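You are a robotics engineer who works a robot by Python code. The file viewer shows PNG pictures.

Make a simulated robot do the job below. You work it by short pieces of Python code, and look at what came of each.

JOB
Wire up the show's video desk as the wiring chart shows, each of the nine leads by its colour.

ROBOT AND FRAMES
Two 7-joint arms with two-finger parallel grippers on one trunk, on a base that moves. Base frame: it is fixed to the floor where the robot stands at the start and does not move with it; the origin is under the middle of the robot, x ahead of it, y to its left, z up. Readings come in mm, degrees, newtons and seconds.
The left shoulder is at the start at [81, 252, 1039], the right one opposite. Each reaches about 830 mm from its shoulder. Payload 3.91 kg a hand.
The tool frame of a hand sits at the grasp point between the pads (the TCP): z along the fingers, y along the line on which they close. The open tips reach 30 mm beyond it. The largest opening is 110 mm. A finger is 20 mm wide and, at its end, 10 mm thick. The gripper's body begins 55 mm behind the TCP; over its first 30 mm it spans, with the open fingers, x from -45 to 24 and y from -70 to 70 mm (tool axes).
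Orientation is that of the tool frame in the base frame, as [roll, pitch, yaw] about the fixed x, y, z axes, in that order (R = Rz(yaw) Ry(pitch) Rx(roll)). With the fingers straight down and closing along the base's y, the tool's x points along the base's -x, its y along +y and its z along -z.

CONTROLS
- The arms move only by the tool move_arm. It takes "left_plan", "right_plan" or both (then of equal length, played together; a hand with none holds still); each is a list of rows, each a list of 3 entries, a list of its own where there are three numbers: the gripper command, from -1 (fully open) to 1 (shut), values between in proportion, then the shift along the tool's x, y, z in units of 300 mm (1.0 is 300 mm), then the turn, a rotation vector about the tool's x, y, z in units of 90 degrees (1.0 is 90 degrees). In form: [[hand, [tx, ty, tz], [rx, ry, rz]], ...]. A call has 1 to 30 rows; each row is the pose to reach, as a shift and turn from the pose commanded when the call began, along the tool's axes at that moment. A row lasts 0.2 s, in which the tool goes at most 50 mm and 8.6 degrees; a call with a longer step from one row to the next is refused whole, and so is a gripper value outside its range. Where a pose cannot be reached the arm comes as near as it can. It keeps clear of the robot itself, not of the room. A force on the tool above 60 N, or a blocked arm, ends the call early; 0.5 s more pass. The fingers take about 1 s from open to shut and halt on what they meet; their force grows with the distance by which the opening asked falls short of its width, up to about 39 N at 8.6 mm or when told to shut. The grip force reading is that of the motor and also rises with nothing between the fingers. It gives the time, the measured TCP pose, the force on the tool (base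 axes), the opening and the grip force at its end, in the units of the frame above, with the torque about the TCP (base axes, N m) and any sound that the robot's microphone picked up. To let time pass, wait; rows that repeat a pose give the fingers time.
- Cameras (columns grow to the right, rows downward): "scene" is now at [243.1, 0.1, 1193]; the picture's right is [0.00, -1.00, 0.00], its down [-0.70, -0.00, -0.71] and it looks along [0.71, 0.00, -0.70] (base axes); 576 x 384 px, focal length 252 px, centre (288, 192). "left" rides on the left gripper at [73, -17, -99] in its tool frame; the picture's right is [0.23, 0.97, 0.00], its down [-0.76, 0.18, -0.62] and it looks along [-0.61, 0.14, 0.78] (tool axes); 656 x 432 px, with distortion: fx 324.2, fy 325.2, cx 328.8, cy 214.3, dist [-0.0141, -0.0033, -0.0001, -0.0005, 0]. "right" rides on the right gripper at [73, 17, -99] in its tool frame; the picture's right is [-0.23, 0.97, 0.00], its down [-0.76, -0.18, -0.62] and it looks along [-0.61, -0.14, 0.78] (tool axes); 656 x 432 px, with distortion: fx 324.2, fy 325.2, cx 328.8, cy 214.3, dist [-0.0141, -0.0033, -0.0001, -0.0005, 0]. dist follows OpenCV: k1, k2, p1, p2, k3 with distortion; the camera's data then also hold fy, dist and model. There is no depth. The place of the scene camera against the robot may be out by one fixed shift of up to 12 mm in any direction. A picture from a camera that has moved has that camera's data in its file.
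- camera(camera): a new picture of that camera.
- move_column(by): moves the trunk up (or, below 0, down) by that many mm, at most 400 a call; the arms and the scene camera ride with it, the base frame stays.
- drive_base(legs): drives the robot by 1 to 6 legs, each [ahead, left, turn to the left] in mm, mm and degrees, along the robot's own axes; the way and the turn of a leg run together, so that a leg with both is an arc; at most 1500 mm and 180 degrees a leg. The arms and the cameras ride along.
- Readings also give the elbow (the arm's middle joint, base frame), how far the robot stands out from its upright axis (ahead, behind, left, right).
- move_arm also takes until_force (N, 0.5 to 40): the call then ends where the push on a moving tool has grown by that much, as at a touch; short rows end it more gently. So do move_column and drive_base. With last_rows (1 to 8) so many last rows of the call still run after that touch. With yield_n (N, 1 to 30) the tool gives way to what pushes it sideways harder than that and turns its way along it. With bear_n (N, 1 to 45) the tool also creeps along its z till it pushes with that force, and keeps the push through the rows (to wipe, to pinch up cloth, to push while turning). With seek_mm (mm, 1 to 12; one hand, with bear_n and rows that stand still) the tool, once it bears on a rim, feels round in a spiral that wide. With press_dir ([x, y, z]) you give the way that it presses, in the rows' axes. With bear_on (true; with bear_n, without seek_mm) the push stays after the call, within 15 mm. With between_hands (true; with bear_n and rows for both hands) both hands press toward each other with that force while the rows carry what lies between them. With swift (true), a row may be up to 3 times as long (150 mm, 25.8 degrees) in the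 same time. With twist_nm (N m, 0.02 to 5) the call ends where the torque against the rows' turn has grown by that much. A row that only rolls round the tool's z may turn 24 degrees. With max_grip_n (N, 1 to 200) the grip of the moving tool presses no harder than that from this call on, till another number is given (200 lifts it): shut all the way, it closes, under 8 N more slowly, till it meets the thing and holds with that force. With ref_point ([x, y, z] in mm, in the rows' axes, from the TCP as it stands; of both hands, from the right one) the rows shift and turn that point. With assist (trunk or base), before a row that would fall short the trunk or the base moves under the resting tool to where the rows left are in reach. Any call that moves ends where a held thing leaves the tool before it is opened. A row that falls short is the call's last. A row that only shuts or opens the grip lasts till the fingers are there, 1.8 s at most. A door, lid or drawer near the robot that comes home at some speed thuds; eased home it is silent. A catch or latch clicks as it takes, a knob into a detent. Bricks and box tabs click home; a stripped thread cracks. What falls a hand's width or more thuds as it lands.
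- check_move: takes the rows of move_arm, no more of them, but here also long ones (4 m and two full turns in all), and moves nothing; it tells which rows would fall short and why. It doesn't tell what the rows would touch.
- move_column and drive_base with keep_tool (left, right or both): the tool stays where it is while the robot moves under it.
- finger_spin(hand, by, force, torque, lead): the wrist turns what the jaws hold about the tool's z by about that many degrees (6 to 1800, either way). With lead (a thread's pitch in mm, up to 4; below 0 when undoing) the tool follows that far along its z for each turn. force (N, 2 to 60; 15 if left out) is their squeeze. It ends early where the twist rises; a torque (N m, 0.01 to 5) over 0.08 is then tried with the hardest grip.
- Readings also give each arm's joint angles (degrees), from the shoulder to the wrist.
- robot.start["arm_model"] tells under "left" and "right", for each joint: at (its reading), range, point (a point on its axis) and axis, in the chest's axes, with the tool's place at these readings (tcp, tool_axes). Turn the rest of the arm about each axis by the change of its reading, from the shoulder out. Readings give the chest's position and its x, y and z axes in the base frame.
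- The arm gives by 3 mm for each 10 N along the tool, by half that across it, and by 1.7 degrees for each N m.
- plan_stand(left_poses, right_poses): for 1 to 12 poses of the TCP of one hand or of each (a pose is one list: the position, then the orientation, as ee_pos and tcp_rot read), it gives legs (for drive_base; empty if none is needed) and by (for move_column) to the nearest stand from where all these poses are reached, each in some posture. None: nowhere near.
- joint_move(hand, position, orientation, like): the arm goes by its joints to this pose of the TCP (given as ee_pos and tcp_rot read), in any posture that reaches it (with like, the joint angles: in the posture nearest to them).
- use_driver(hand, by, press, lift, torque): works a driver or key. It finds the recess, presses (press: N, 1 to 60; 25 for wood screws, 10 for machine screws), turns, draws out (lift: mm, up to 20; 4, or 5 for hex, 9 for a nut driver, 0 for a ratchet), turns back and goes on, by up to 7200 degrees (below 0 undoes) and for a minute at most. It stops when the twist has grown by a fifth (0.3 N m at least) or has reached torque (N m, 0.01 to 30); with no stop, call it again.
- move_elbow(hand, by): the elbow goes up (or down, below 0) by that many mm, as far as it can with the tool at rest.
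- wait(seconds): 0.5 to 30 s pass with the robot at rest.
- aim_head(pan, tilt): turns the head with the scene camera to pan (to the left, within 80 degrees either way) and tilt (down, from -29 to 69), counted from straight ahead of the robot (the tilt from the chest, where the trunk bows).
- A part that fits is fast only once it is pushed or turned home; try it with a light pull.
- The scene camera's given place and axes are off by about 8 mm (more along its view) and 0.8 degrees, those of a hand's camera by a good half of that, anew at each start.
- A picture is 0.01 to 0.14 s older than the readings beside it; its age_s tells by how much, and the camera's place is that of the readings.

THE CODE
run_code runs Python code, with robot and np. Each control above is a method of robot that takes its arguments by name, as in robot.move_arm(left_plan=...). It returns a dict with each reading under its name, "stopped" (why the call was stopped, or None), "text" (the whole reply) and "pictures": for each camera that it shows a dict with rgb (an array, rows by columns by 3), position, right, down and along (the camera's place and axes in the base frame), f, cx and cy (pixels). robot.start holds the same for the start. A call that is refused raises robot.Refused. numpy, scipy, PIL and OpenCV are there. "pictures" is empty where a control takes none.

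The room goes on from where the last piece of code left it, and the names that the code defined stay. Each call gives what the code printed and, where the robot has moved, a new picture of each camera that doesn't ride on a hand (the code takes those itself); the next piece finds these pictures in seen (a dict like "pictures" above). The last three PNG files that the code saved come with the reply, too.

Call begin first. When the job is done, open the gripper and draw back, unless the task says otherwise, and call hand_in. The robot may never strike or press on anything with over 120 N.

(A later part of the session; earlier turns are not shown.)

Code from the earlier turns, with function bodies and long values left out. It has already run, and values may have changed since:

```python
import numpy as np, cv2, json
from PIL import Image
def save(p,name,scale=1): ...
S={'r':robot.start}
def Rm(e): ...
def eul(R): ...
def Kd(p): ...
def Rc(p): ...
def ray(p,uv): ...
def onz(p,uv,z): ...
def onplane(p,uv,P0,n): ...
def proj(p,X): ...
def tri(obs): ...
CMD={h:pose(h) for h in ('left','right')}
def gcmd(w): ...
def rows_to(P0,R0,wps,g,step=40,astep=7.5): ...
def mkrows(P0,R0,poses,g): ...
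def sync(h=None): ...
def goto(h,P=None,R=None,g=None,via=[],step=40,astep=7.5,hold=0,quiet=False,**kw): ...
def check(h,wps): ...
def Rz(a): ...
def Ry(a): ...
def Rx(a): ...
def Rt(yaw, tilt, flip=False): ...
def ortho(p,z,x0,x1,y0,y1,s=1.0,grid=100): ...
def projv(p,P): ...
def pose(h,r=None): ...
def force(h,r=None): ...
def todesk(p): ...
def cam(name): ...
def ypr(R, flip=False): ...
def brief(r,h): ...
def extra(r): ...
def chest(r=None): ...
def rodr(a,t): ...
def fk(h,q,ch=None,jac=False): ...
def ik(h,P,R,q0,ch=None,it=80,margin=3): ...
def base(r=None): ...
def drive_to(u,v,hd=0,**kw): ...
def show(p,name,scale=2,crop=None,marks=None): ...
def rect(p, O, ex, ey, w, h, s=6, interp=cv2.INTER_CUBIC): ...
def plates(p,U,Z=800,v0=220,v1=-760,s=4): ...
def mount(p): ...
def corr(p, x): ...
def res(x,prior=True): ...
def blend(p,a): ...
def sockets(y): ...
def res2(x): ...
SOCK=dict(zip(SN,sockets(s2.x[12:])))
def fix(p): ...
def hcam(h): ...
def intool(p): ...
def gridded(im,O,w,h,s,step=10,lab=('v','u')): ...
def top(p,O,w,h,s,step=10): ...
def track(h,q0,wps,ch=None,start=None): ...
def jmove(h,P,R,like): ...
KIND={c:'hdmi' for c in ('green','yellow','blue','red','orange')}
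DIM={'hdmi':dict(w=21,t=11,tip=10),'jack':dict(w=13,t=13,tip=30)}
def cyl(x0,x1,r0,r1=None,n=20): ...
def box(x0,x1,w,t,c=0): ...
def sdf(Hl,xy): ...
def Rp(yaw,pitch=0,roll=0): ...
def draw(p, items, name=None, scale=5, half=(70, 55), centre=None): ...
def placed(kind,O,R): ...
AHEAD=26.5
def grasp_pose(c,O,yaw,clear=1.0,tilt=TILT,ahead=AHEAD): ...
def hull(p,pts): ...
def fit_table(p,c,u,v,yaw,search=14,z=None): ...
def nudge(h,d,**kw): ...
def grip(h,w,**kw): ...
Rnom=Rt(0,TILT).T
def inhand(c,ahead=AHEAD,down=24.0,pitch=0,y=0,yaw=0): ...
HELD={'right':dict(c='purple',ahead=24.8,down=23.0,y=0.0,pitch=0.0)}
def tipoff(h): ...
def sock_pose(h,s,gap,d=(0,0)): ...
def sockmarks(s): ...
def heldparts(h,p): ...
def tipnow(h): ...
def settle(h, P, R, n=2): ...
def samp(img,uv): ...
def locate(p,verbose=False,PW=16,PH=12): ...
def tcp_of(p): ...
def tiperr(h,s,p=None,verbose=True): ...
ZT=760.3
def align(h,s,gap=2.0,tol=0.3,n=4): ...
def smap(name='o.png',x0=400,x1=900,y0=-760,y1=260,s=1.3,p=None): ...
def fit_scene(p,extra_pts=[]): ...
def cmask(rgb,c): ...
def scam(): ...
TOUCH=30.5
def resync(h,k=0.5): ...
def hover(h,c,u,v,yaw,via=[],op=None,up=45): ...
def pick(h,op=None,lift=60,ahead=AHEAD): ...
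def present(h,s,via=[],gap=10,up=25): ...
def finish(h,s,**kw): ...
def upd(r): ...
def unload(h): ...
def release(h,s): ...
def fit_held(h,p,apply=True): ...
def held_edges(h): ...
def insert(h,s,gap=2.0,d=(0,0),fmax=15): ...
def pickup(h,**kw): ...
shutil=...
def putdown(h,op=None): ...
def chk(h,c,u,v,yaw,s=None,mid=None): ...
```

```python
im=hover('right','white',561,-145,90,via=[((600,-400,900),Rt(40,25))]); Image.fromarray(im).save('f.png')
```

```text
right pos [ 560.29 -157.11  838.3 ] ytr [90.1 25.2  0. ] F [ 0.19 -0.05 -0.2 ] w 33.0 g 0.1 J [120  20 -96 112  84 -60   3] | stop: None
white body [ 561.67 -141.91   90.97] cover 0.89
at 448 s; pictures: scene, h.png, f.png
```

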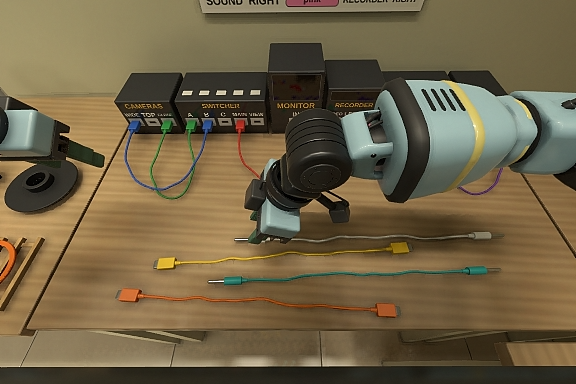

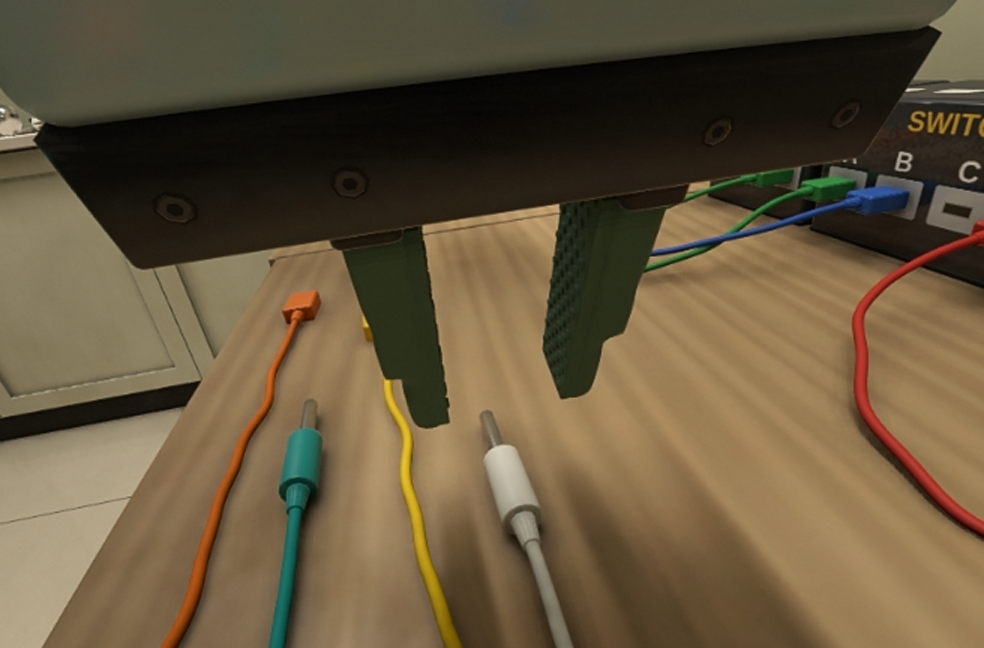

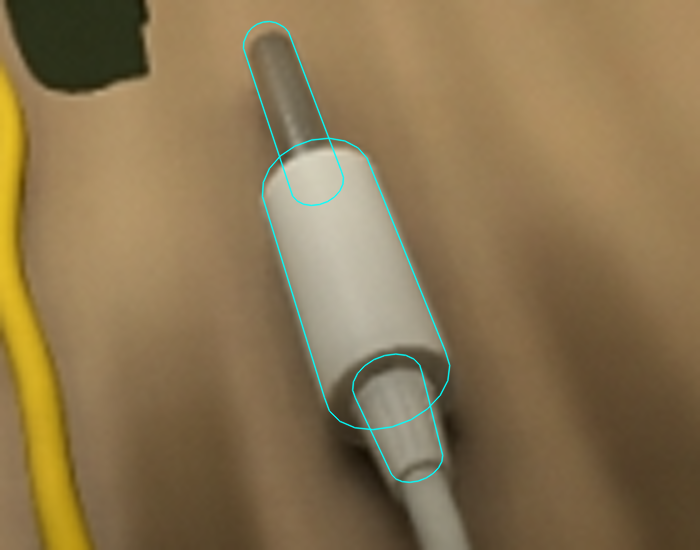

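```python
_cm=cmask
def cmask(rgb,c):
    if c!='white': return _cm(rgb,c)
    hsv=cv2.cvtColor(cv2.GaussianBlur(rgb,(0,0),0.6).astype(np.float32)/255,cv2.COLOR_RGB2HSV)
    return (hsv[...,1]<0.29)&(hsv[...,2]>0.25)
def pick(h,op=None,lift=60,ahead=AHEAD+0.7):
    c,O,yaw=S['plug']; k=KIND[c]; w=DIM[k]['w']; op=op or w+14
    P,R=grasp_pose(c,O,yaw,0,ahead=ahead)
    r=goto(h,P+[0,0,16],R,g=gcmd(op),step=15,hold=2,quiet=True); resync(h)
    p=hcam(h); B=O-15*Rz(yaw)[:,0]; O,yaw,im0=fit_table(p,c,B[0],B[1],yaw,search=6)
    P,R=grasp_pose(c,O,yaw,0,ahead=ahead); Pp,Rq=tcp_of(p); d=P-Pp
    r=goto(h,CMD[h][0]+[d[0],d[1],0],R,hold=1,quiet=True)
    r=goto(h,np.r_[CMD[h][0][:2],P[2]+5],R,step=4,until_force=3,quiet=True)
    if not r['stopped']: r=nudge(h,[0,0,-9],step=0.7,until_force=2.5,quiet=True)
    z=pose(h)[0][2]; print('touch z',z,r['stopped'] and 'stopped')
    if z>P[2]+2.4 or not r['stopped']:
        print('unexpected touch height'); show(hcam(h),'h.png',1.5); return False
    p=hcam(h); Pp,Rq=tcp_of(p); q=dict(p); q['position']=p['position']+[0,0,ZT+TOUCH-Pp[2]]; Pp,Rq=tcp_of(q)
    B=O-15*Rz(yaw)[:,0]; O,yaw,im1=fit_table(q,c,B[0],B[1],yaw,search=4)
    d=Rnom.T@Rq.T@(O-Pp); print('plug from TCP (ahead,left,up)',d,'yaw off',yaw-ypr(Rq)[0])
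    HELD[h]=dict(c=c,ahead=d[0],down=TOUCH-DIM[k]['t']/2+0.15,y=0.0,pitch=0.0)
    r=grip(h,None); p1=hcam(h)
    r=nudge(h,[0,0,lift],step=12,hold=2); resync(h); p2=hcam(h); S['held_pic']=p2
    Image.fromarray(np.vstack([np.hstack([im0,im1]),np.hstack([draw(p1,heldparts(h,p1)),draw(p2,heldparts(h,p2))])])).save('f.png')
    return True
if pickup('right'):
    shutil.copy('f.png','g.png')
    present('right','RL',via=[((660,-220,860),Rt(55,25)),((745,-325,865),Rt(15,25))])
```

```text
white body [ 561.86 -142.3    91.49] cover 0.87
!! short 4.8969505002382165 ["stopped in row 7 (right hand): the force on the tool changed by as much as was asked; the commanded pose now lies on the row's line, as far along as the tool got"]
touch z 791.8999999999999 stopped
white body [ 561.52 -143.01   91.68] cover 0.83
plug from TCP (ahead,left,up) [ 27.15   0.66 -23.94] yaw off 0.23678157993879267
right pos [ 563.17 -154.91  791.9 ] ytr [91.5 24.9  0. ] F [ 0.22 -0.36 -0.1 ] w 12.5 g 39.2 J [115  19 -99 109  79 -56   1] | stop: None
right pos [ 562.49 -156.91  851.6 ] ytr [91.4 24.9 -0. ] F [ 0.25 -0.26 -0.6 ] w 12.5 g 38.1 J [120  20 -94 112  86 -61   1] | stop: None
held fit: ahead 25.95 (-1.2) y -0.9 score 14.4
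right pos [ 792.91 -356.68  823.7 ] ytr [-0.3 25.   0.2] F [-0.27  0.58 -0.3 ] w 12.5 g 38.8 J [120  30 -97  88  66 -69  64] | stop: None
locate 197 [ 0.49  0.66 -0.27  0.02] 0.1482345803794674
tip by picture [-9.1   0.55 -1.03] plug yaw,pitch down,roll [-0.23 -0.03  0.24]
at 461 s; pictures: scene, g.png, h.png, f.png
```

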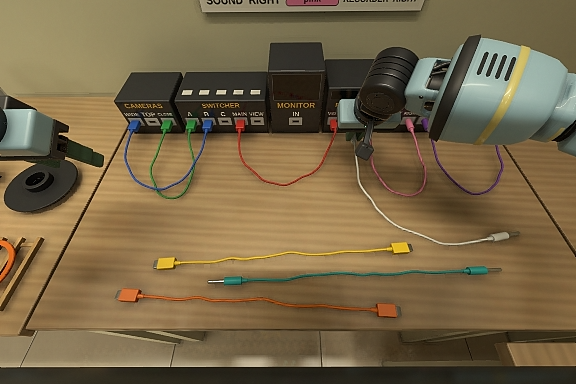

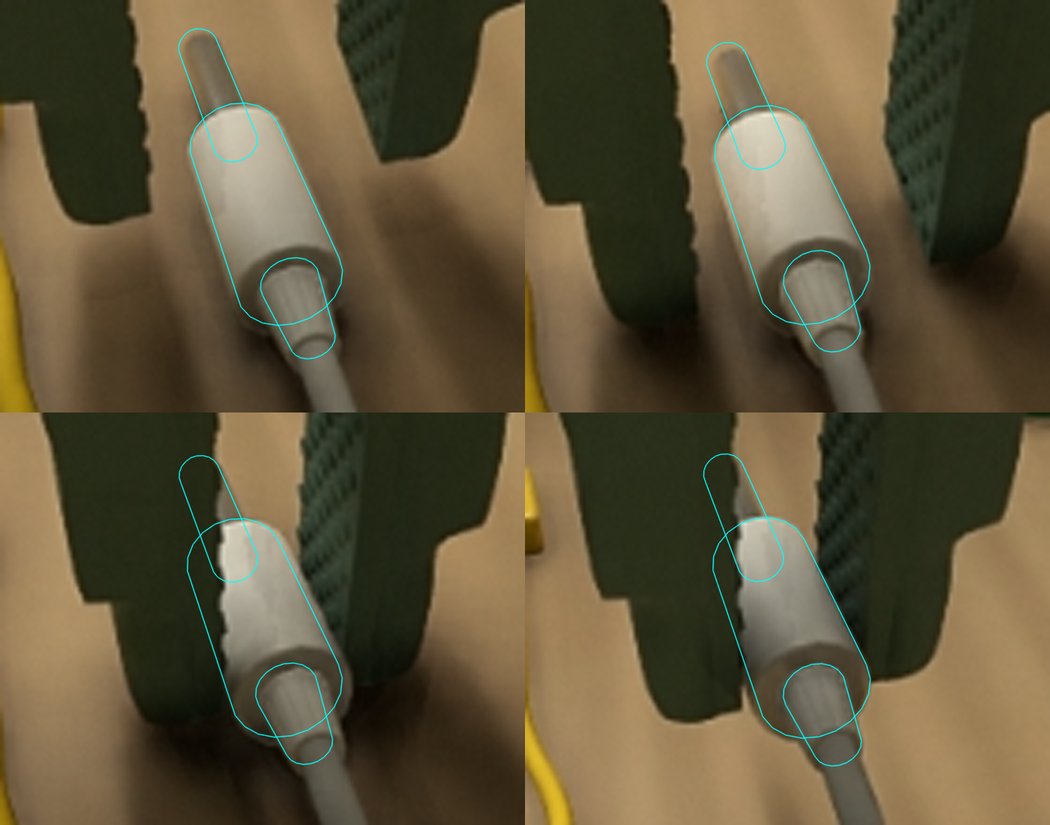

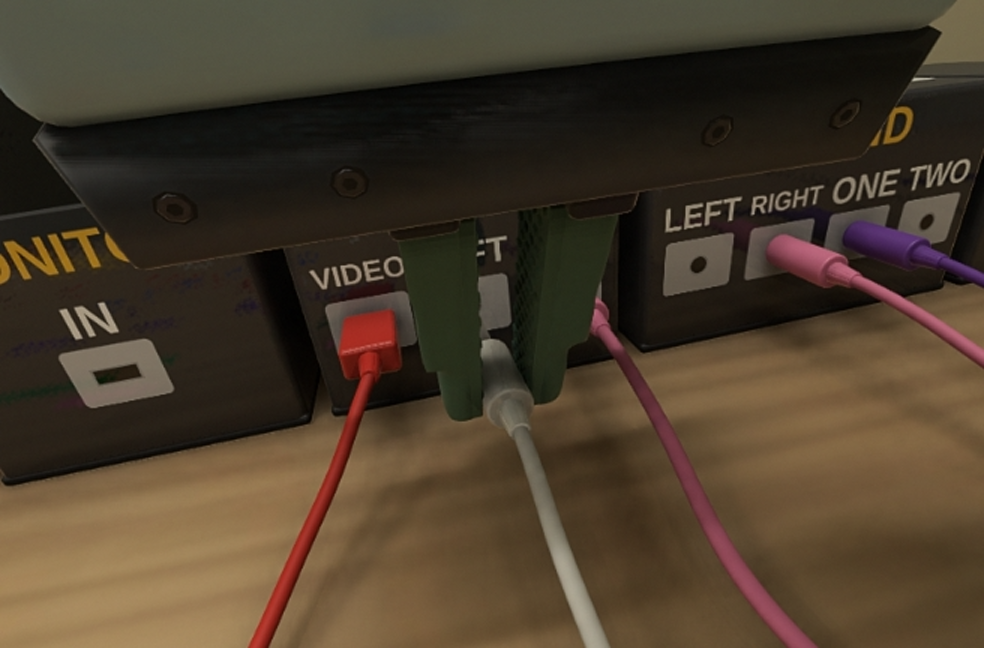

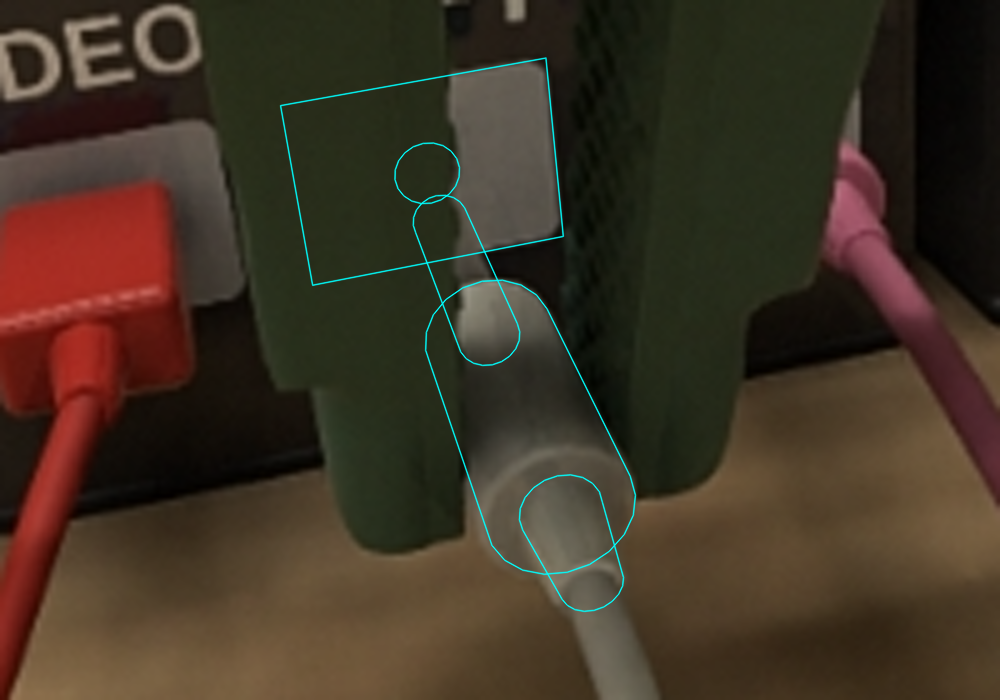

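```python
HELD['right']['y']=-0.45
if finish('right','RL'):
    r=goto('right',[680,-640,950],Rt(-20,25),via=[((740,-400,920),Rt(0,25))]); ps=smap()
```

```text
err [-9.11  1.   -1.02]
  err [-2.37 -0.98 -0.55]
  err [-2.3  -0.16  0.44]
  err [-2.28  0.94  0.38]
  err [-1.32 -0.07 -0.8 ]
first push [12.   -0.04 -0.54] [-1.84 -0.39 -1.5 ] None
   >> 473.2 heard: snap
second push [31.73 -0.09 -0.66] [-10.95  -1.11  -1.1 ] None
seated
unloaded [-0.41 -0.42 -0.7 ]
right pos [ 793.5  -357.23  870.2 ] ytr [-0.2 25.3 -0.2] F [ 0.29  0.34 -0.9 ] w 59.8 g 0.0 J [124  30 -96  89  69 -73  63] | stop: None
right pos [ 680.4  -638.76  950.6 ] ytr [-19.8  25.   -0.1] F [-0.13  0.34  0.3 ] w 59.8 g 0.1 J [128  74 -86 111  74 -85  56] | stop: None
at 482 s; pictures: scene, h.png, f.png, o.png
```

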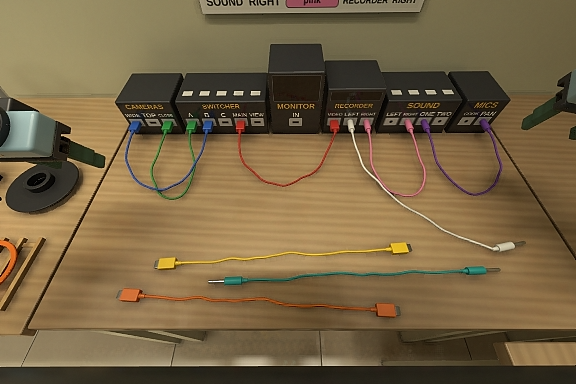

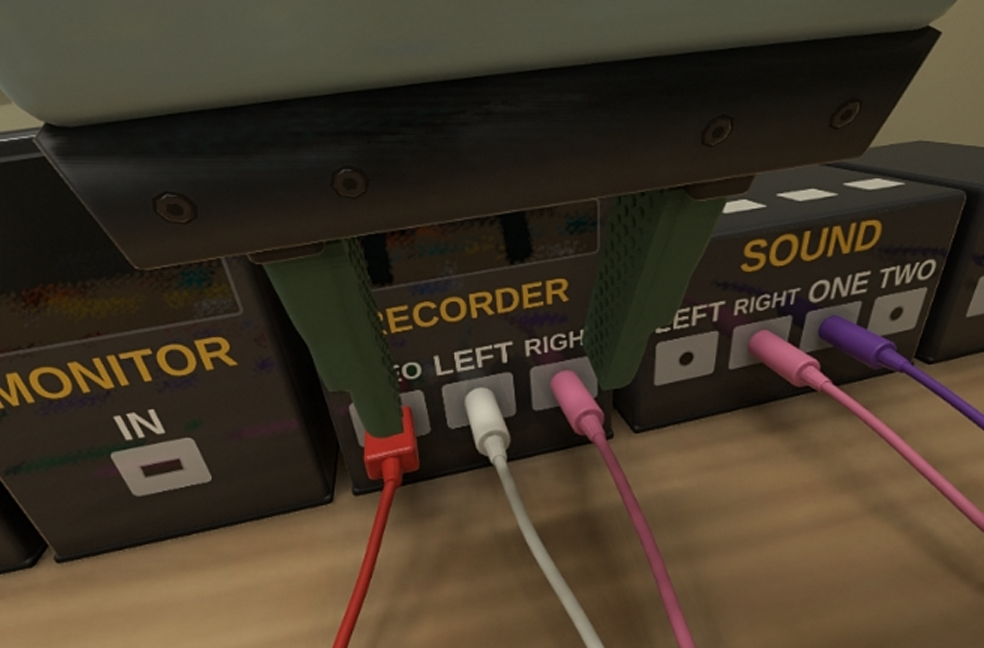

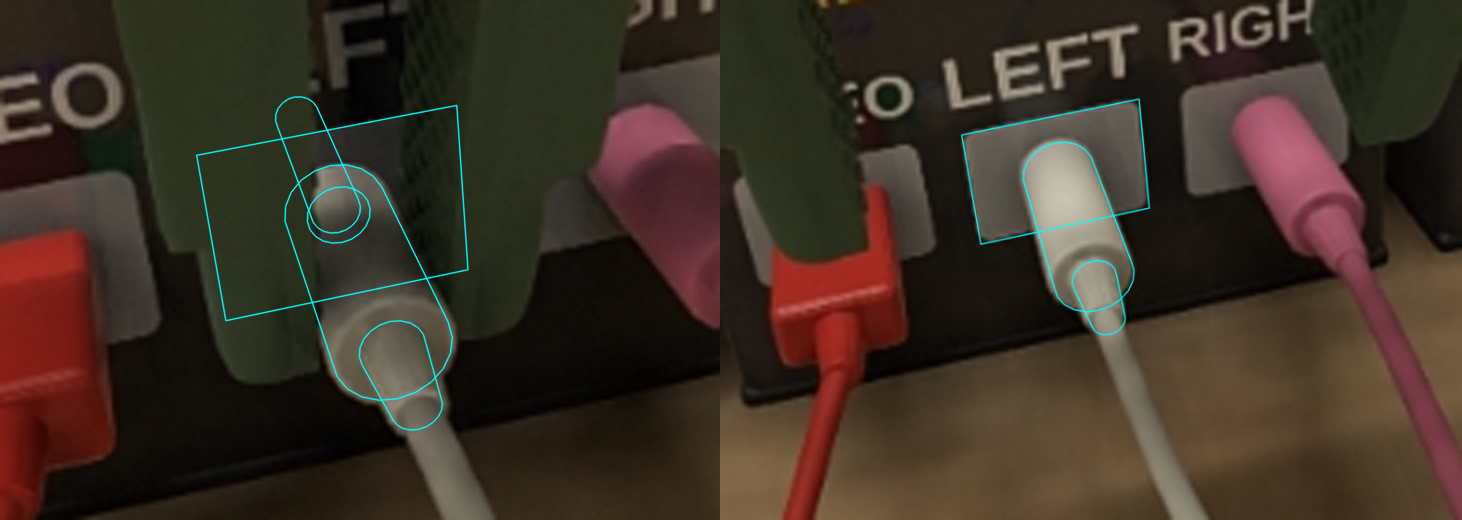

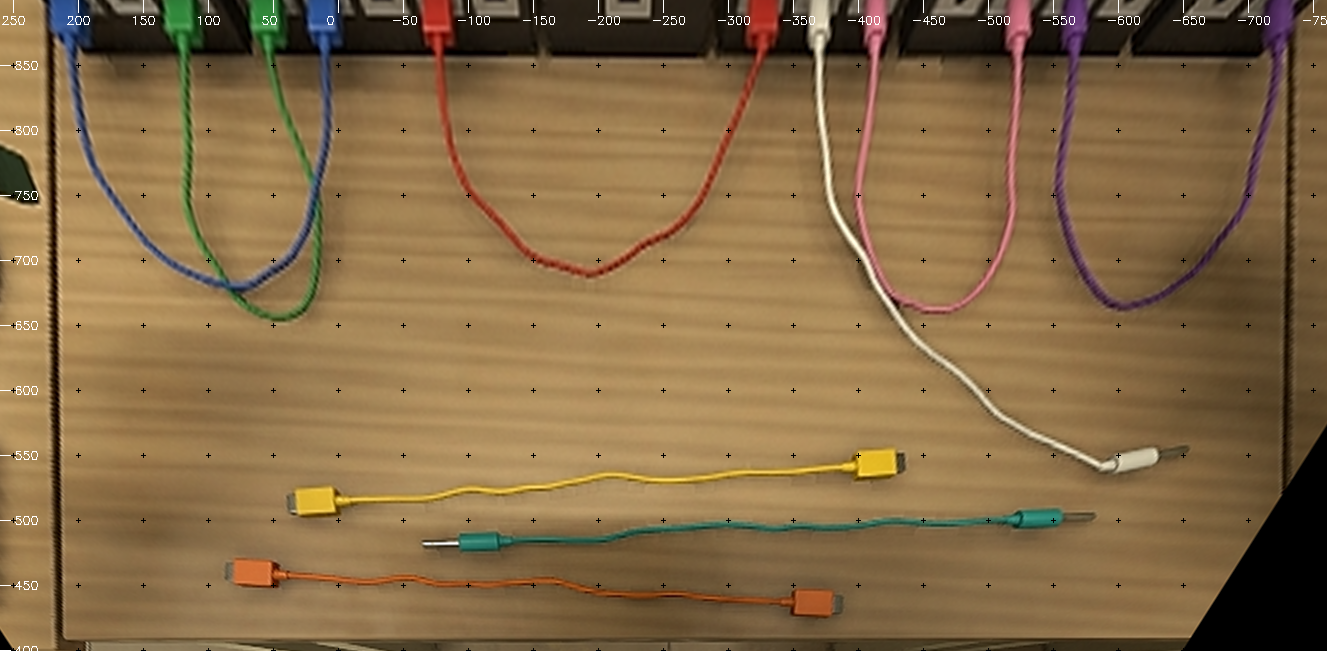

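```python
chk('right','white',547,-614,-78,'SL')
im=hover('right','white',547,-614,-78,via=[((600,-620,900),Rt(-50,25))])
upd(robot.wait(seconds=1.5)); p=hcam('right'); O,yaw,im2=fit_table(p,'white',547,-614,-78); S['plug']=('white',O,yaw)
Image.fromarray(np.hstack([im,im2])).save('f.png')
```

```text
right white -614 SL every row is in reach
right pos [ 545.63 -604.23  837.3 ] ytr [-78.   25.5  -0. ] F [-0.17  0.14  0.1 ] w 32.7 g 0.1 J [ 115   73  -93  132   64 -103  136] | stop: None
white body [ 545.58 -612.26  -78.25] cover 0.88
white body [ 545.55 -612.1   -78.96] cover 0.89
at 486 s; pictures: scene, h.png, f.png
```

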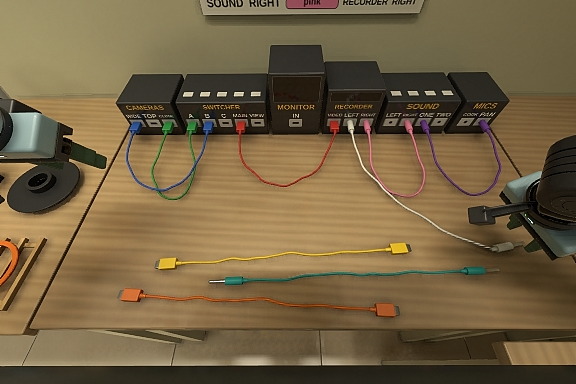

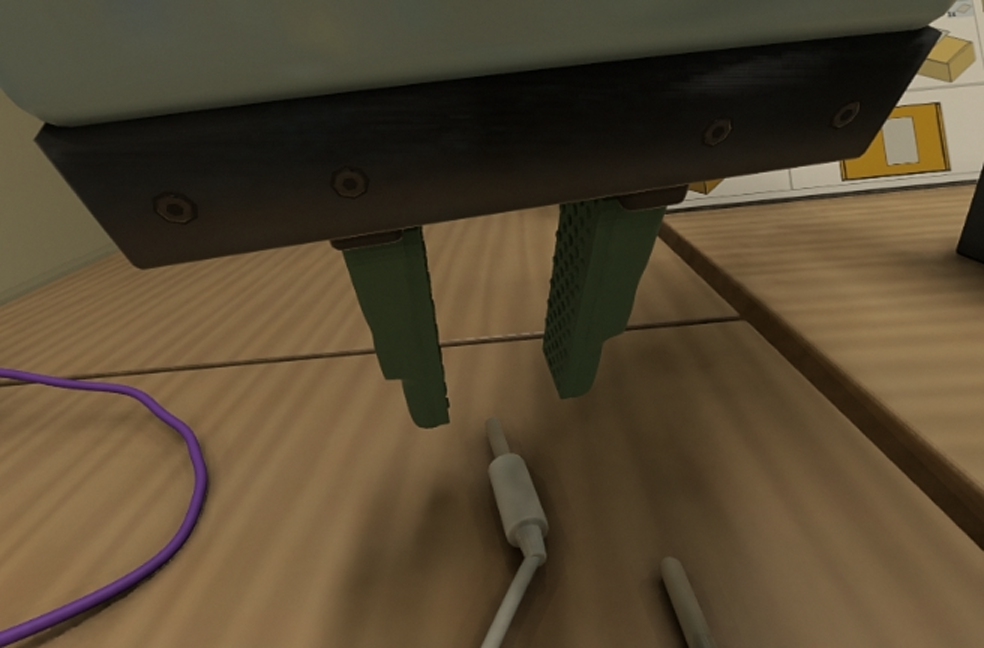

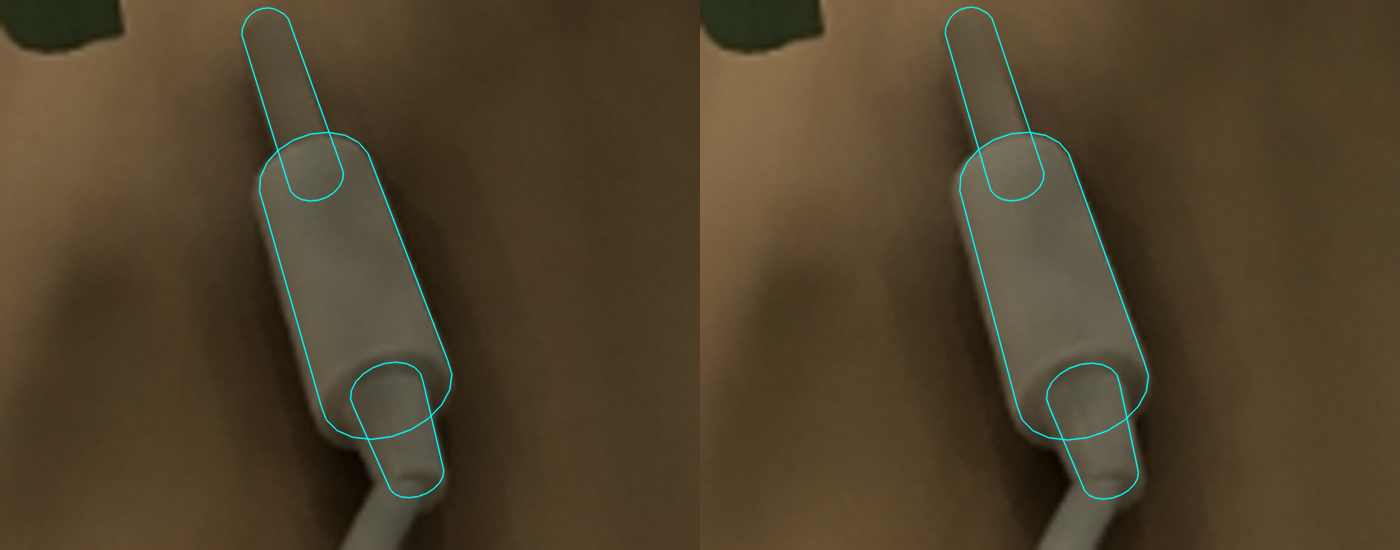

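```python
if pickup('right',lift=40):
    shutil.copy('f.png','g.png')
    present('right','SL',via=[((600,-560,855),Rt(-65,25)),((700,-490,865),Rt(-20,25))])
```

```text
white body [ 544.62 -613.23  -79.25] cover 0.32
!! short 4.428520718739218 ["stopped in row 10 (right hand): the force on the tool changed by as much as was asked; the commanded pose now lies on the row's line, as far along as the tool got"]
touch z 791.4999999999999 stopped
white body [ 544.95 -620.24  -88.22] cover 0.2
plug from TCP (ahead,left,up) [ 32.83  -3.15 -24.07] yaw off -8.854660088013503
right pos [ 542.48 -602.35  791.5 ] ytr [-79.4  25.1   0. ] F [-0.46 -0.2  -0.7 ] w 12.3 g 39.3 J [109  72 -95 130  59 -98 140] | stop: None
right pos [ 542.77 -604.17  831.7 ] ytr [-79.4  25.1   0. ] F [0.21 0.88 0.2 ] w 12.3 g 39.1 J [ 112   74  -91  132   64 -103  138] | stop: None
held fit: ahead 33.83 (+1.0) y -1.4 score 4.7
right pos [ 783.97 -453.62  825.1 ] ytr [-0.1 24.9  0.1] F [-0.08  0.94  0.4 ] w 12.3 g 39.3 J [116  44 -92  94  65 -68  55] | stop: None
locate 232 [-0.89 -0.34 -1.13  0.02] 0.13267471690991783
tip by picture [-11.89   2.78  -0.28] plug yaw,pitch down,roll [-0.02 -0.    0.08]
at 499 s; pictures: scene, g.png, h.png, f.png
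```

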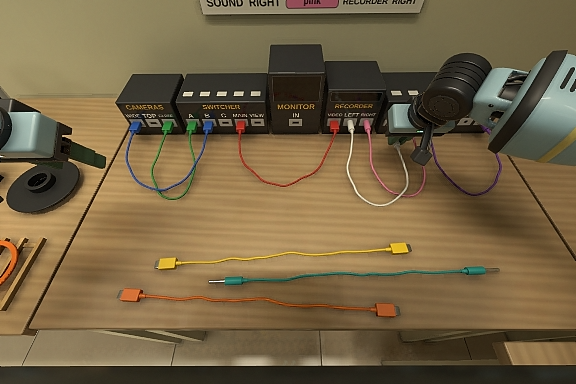

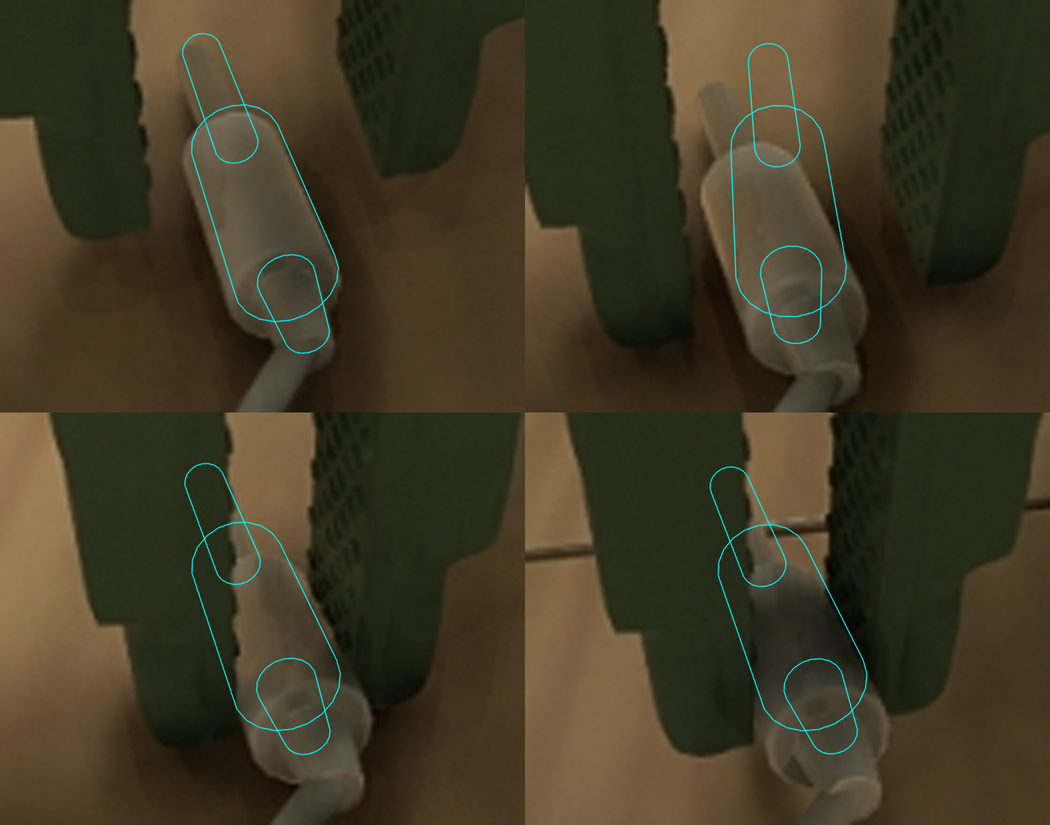

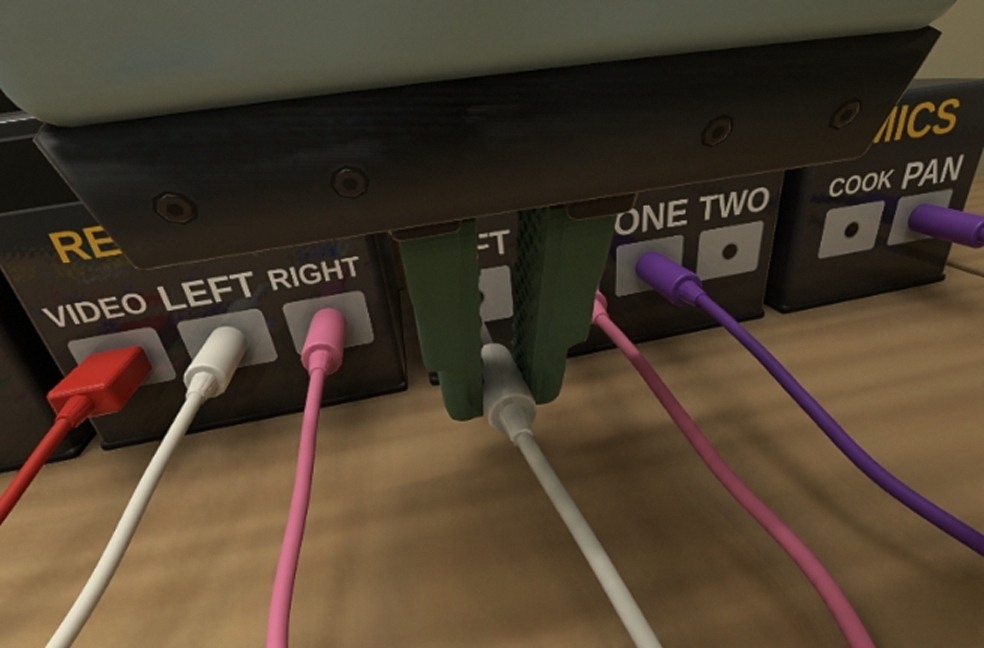

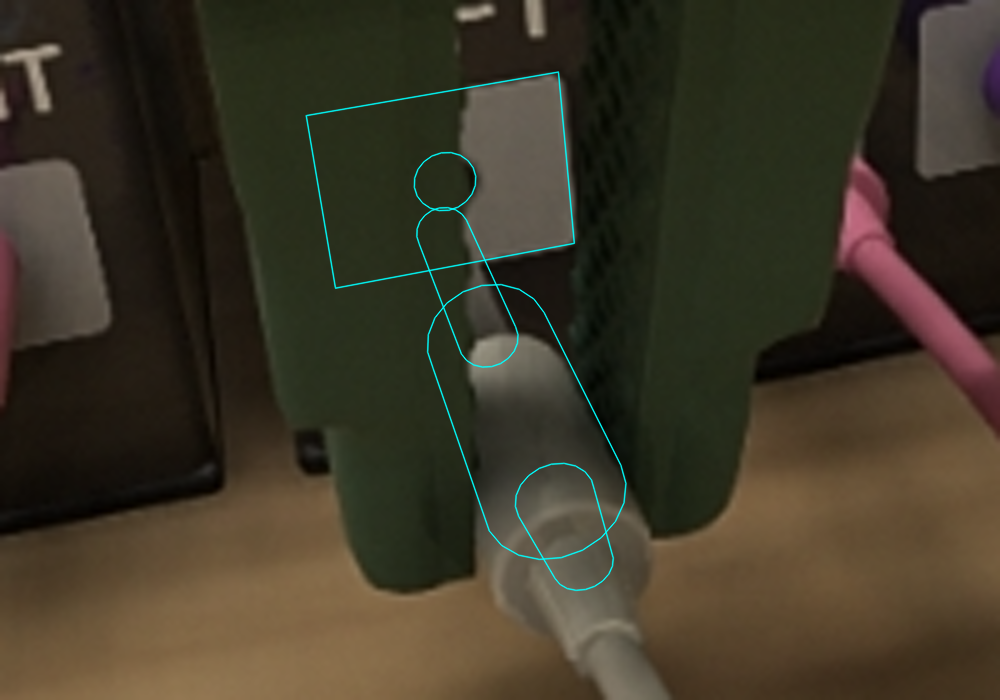

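```python
HELD['right'].update(ahead=23.5,y=-0.45)
p=hcam('right'); fit_held('right',p); fit_held('right',S['held_pic'],apply=False)
HELD['right']['y']=-0.45
e,p=tiperr('right','SL',p)
Image.fromarray(np.hstack([draw(p,heldparts('right',p),scale=6,half=(55,55)),draw(S['held_pic'],heldparts('right',S['held_pic']),scale=6,half=(55,55))])).save('f.png')
```

```text
held fit: ahead 23.7 (+0.2) y -0.4 score 13.6
held fit: ahead 22.5 (-1.2) y -1.1 score 8.2
locate 232 [-0.89 -0.34 -1.13  0.02] 0.1349228162908105
tip by picture [-22.02   3.73  -0.28] plug yaw,pitch down,roll [-0.02 -0.    0.08]
at 499 s; pictures: f.png
```

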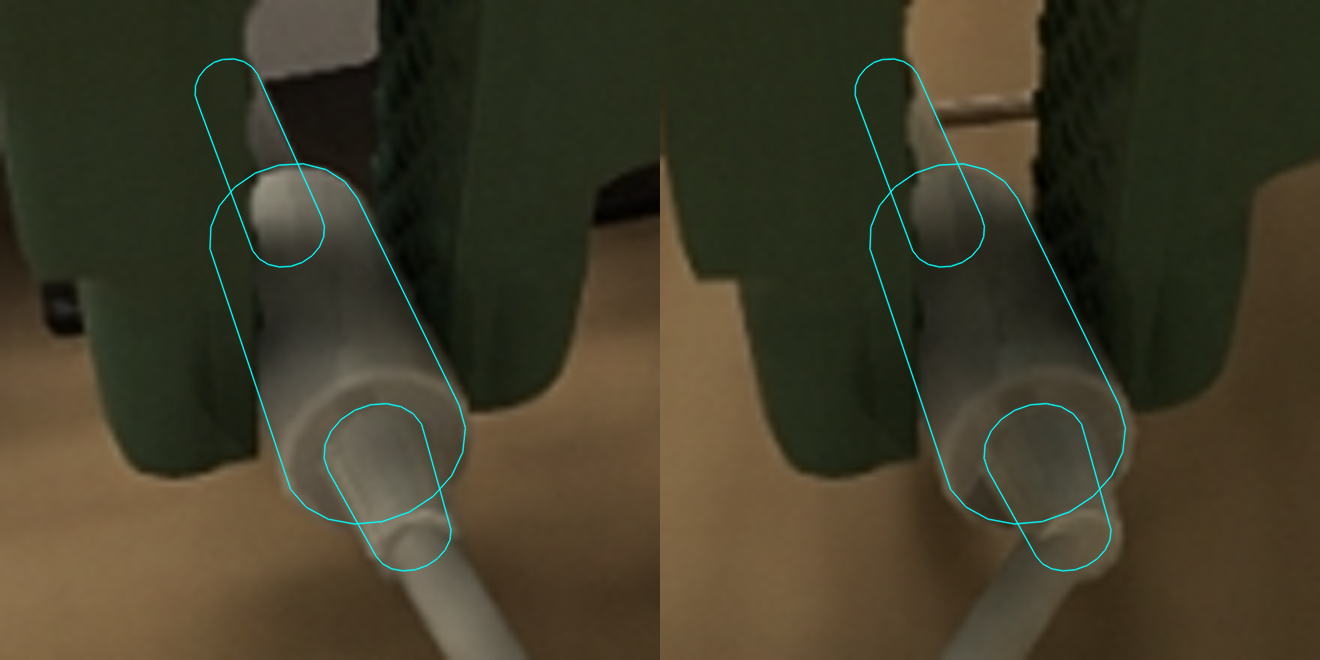

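```python
HELD['right']['ahead']=22.9
r=nudge('right',[12,-3.5,0],step=3,until_force=5,hold=1)
if not r['stopped'] and finish('right','SL'):
    r=goto('right',[680,-640,950],Rt(-20,25),via=[((740,-500,920),Rt(0,25))]); ps=smap()
```

```text
right pos [ 796.41 -457.07  825.8 ] ytr [-0.1 24.9  0.1] F [ 0.48  0.3  -0.8 ] w 12.3 g 39.0 J [116  43 -91  90  66 -68  53] | stop: None
  err [-9.76 -0.31  0.35]
  err [-3.01 -0.77 -0.1 ]
  err [-2.04  0.14 -0.04]
first push [11.23 -0.2   0.13] [-2.48 -3.11  0.3 ] None
   >> 511.7 heard: snap
!! short 6.467203065810757 ['heard: snap']
second push [30.84 -0.01 -0.41] [-12.82  -0.77   1.6 ] None
seated
unloaded [-1.43 -2.13  0.5 ]
right pos [ 797.86 -458.34  869.  ] ytr [ 0.3 24.8 -0.1] F [ 0.29  0.34 -0.1 ] w 60.3 g 0.0 J [119  43 -89  91  69 -72  50] | stop: None
right pos [ 681.58 -639.86  949.8 ] ytr [-20.3  25.3   0.4] F [-1.02  0.45  0.1 ] w 60.3 g 0.1 J [124  74 -81 111  73 -85  57] | stop: None
at 518 s; pictures: scene, h.png, f.png, o.png
```

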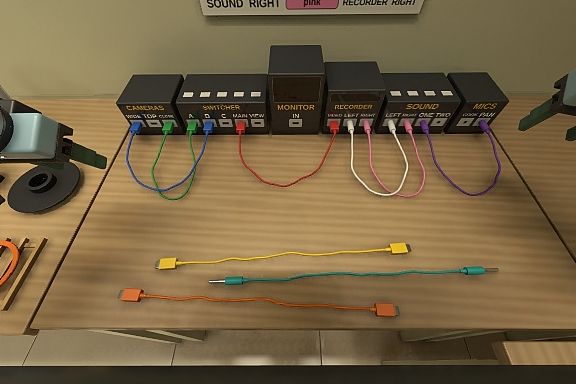

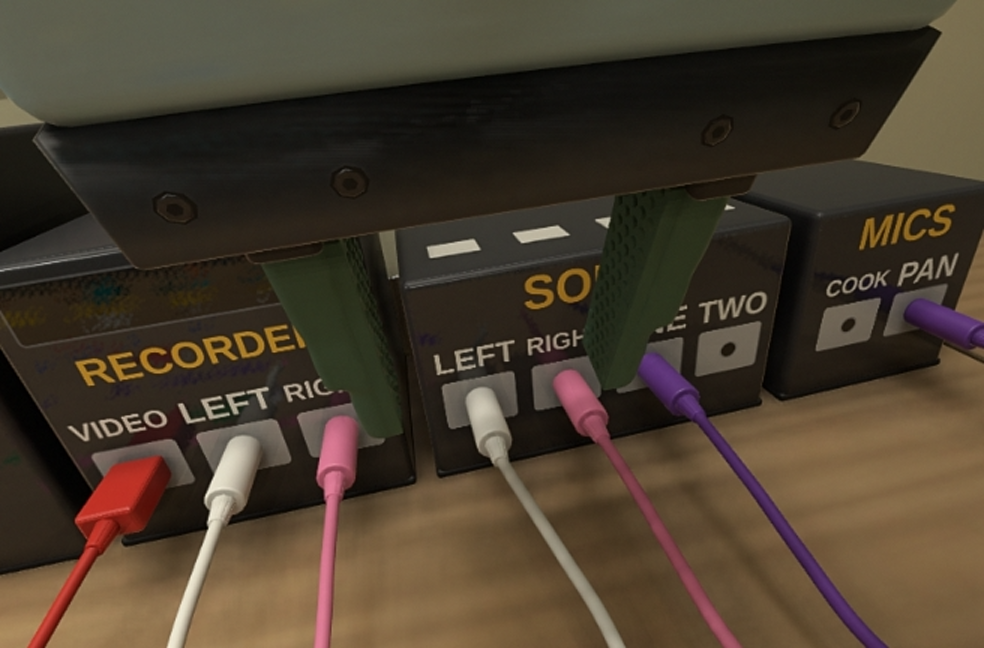

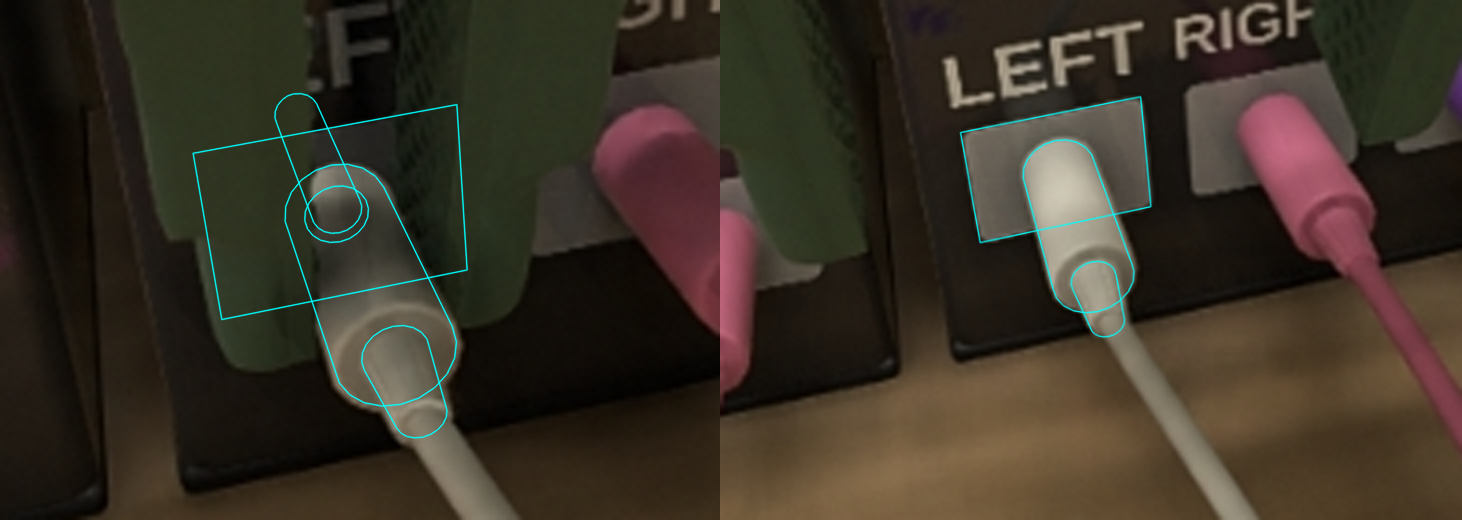

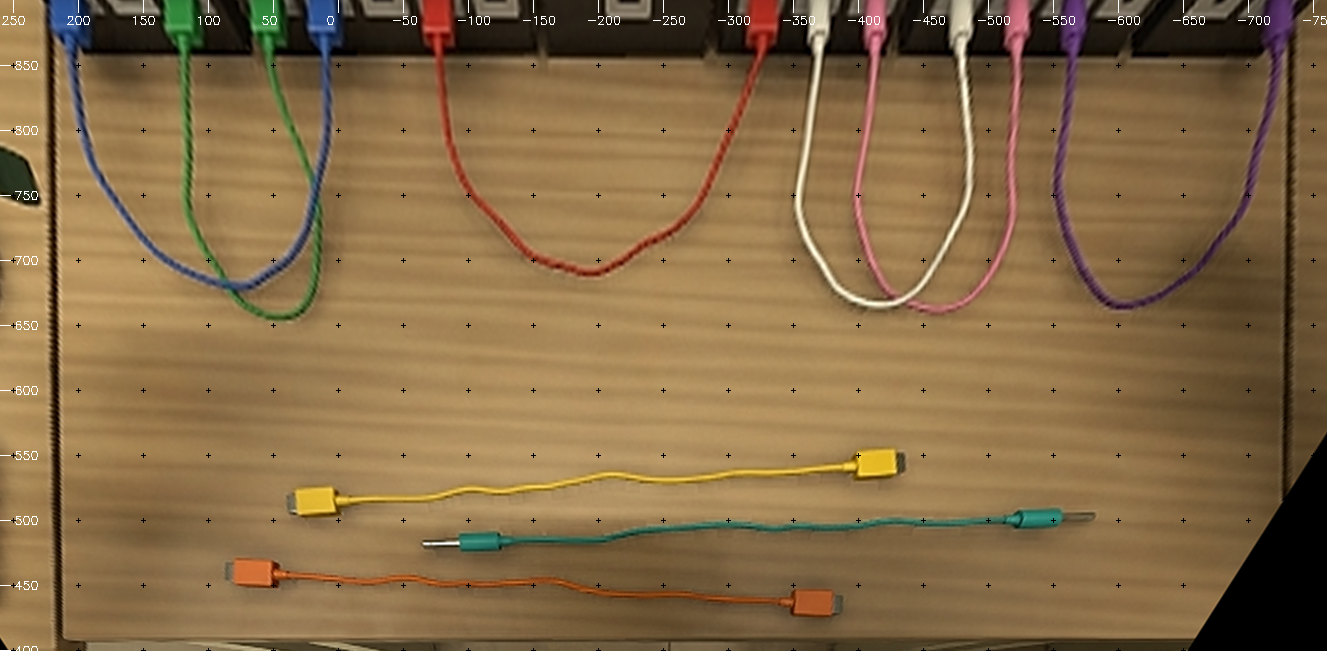

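```python
C,RC=chest(); b0=base(); print(C,b0)
def chest_at(u,v,hd=0):
    Rr=Rz(hd-b0[2]); return np.array([u,v,0])+Rr@(C-np.array([b0[0],b0[1],0])), Rr@RC
qL=np.array(S['r']['left_joint angles']); qRr=np.array(S['r']['right_joint angles'])
for nm,c,u,v,yaw,s in [('yL','yellow',514,17,92,'TOP'),('oL','orange',459,63,88,'VIEW')]:
    P,R=grasp_pose(c,np.array([u,v,765.])+15*Rz(yaw)[:,0],yaw,0)
    for bb in [(60,-210,0),(20,-230,0),(60,-260,0),(145,-210,20),(100,-210,20),(145,-230,28)]:
        ch=chest_at(*bb)
        out=track('left',qL,[(P+[40,60,110],Rt(45,25)),(P+[0,0,45],R),(P,R),(P+[0,0,60],R),((P+SOCK[s])/2+[-20,0,65],Rt(yaw/2,25)),(SOCK[s]+[-26,0,25],Rt(0,25))],ch)
        print(nm,bb,[round(o[1]) for o in out],np.round(out[1][0]),np.round(out[-1][0]))
```

```text
[ 206.76 -208.15 1074.7 ] [ 145.84 -207.21    0.2 ]
yL (60, -210, 0) [0, 0, 0, 0, 0, 0] [ 115.   37.  -92.  114.   78. -111.  168.] [116.  27. -90.  38.  83. -60.  13.]
yL (20, -230, 0) [0, 0, 0, 0, 0, 92] [ 116.   38.  -92.  106.   75. -110.  160.] [116.   7. -93.   5. 101. -57. -15.]
yL (60, -260, 0) [0, 0, 0, 0, 0, 0] [ 116.   45.  -92.  116.   76. -110.  162.] [115.  27. -87.  30.  86. -59.   3.]
yL (145, -210, 20) [0, 0, 0, 0, 0, 0] [ 116.   15.  -94.  112.   77. -112.  168.] [116.   4. -91.  35.  82. -60.  13.]
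yL (100, -210, 20) [0, 0, 0, 0, 0, 101] [ 115.   12.  -92.  102.   75. -112.  160.] [116. -12. -98.  13. 102. -58.  -9.]
yL (145, -230, 28) [0, 0, 0, 0, 0, 56] [ 115.    9.  -93.  105.   74. -112.  159.] [ 120.    1. -106.   42.   97.  -52.   14.]
oL (60, -210, 0) [0, 0, 0, 0, 0, 0] [ 116.   48.  -94.  129.   76. -111.  169.] [116.  -5. -90.  21.  75. -62.  30.]
oL (20, -230, 0) [0, 0, 0, 0, 0, 186] [ 116.   49.  -93.  122.   74. -109.  159.] [113. -20. -98.   5.  98. -61.   3.]
oL (60, -260, 0) [0, 0, 0, 0, 0, 0] [ 116.   58.  -95.  130.   73. -108.  161.] [116.   6. -91.  34.  74. -63.  33.]
oL (145, -210, 20) [0, 0, 0, 1, 0, 14] [ 116.   26.  -95.  127.   76. -112.  169.] [114. -20. -90.  32.  69. -62.  37.]
oL (100, -210, 20) [0, 0, 0, 0, 0, 112] [ 115.   24.  -93.  118.   74. -111.  161.] [110. -20. -85.  19.  65. -62.  32.]
oL (145, -230, 28) [0, 0, 0, 0, 0, 139] [ 115.   20.  -94.  121.   73. -111.  159.] [122. -20. -95.  28.  78. -56.  41.]
at 518 s; pictures: none, as the robot has not moved
```

```python
r=drive_to(55,-230)
chk('left','yellow',514,17,92,mid=np.array([560,60,900.]))
im=hover('left','yellow',514,17,92,via=[((560,60,900),Rt(46,25))]); Image.fromarray(im).save('g.png')
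if not S['r']['stopped']: pickup('left')
```

```text
base [  53.16 -231.54    0.  ] dt 1.4 None []
left yellow 17 None every row is in reach
left pos [513.2    5.38 836.3 ] ytr [92.2 25.5 -0.1] F [ 0.82  0.42 -0.1 ] w 38.7 g 0.1 J [ 120   39  -98  113   79 -106  166] | stop: None
yellow body [514.63  17.4   94.05] cover 0.96
yellow body [514.46  18.24  93.31] cover 0.92
!! short 4.425355731580734 ["stopped in row 9 (left hand): the force on the tool changed by as much as was asked; the commanded pose now lies on the row's line, as far along as the tool got"]
touch z 791.1999999999999 stopped
yellow body [514.57  20.52  95.38] cover 0.81
plug from TCP (ahead,left,up) [ 30.64   0.05 -24.89] yaw off 2.046579686403433
left pos [516.63   6.42 791.2 ] ytr [93.4 24.9 -0. ] F [0.24 0.15 1.7 ] w 18.9 g 39.1 J [ 118   38 -102  111   76 -102  167] | stop: None
left pos [515.49   6.38 850.8 ] ytr [93.4 25.   0.1] F [ 0.2  -0.46 -0.3 ] w 18.9 g 38.8 J [ 126   39 -102  113   84 -104  167] | stop: None
held fit: ahead 26.64 (-4.0) y -0.5 score 12.2
at 530 s; pictures: scene, h.png, g.png, f.png
```

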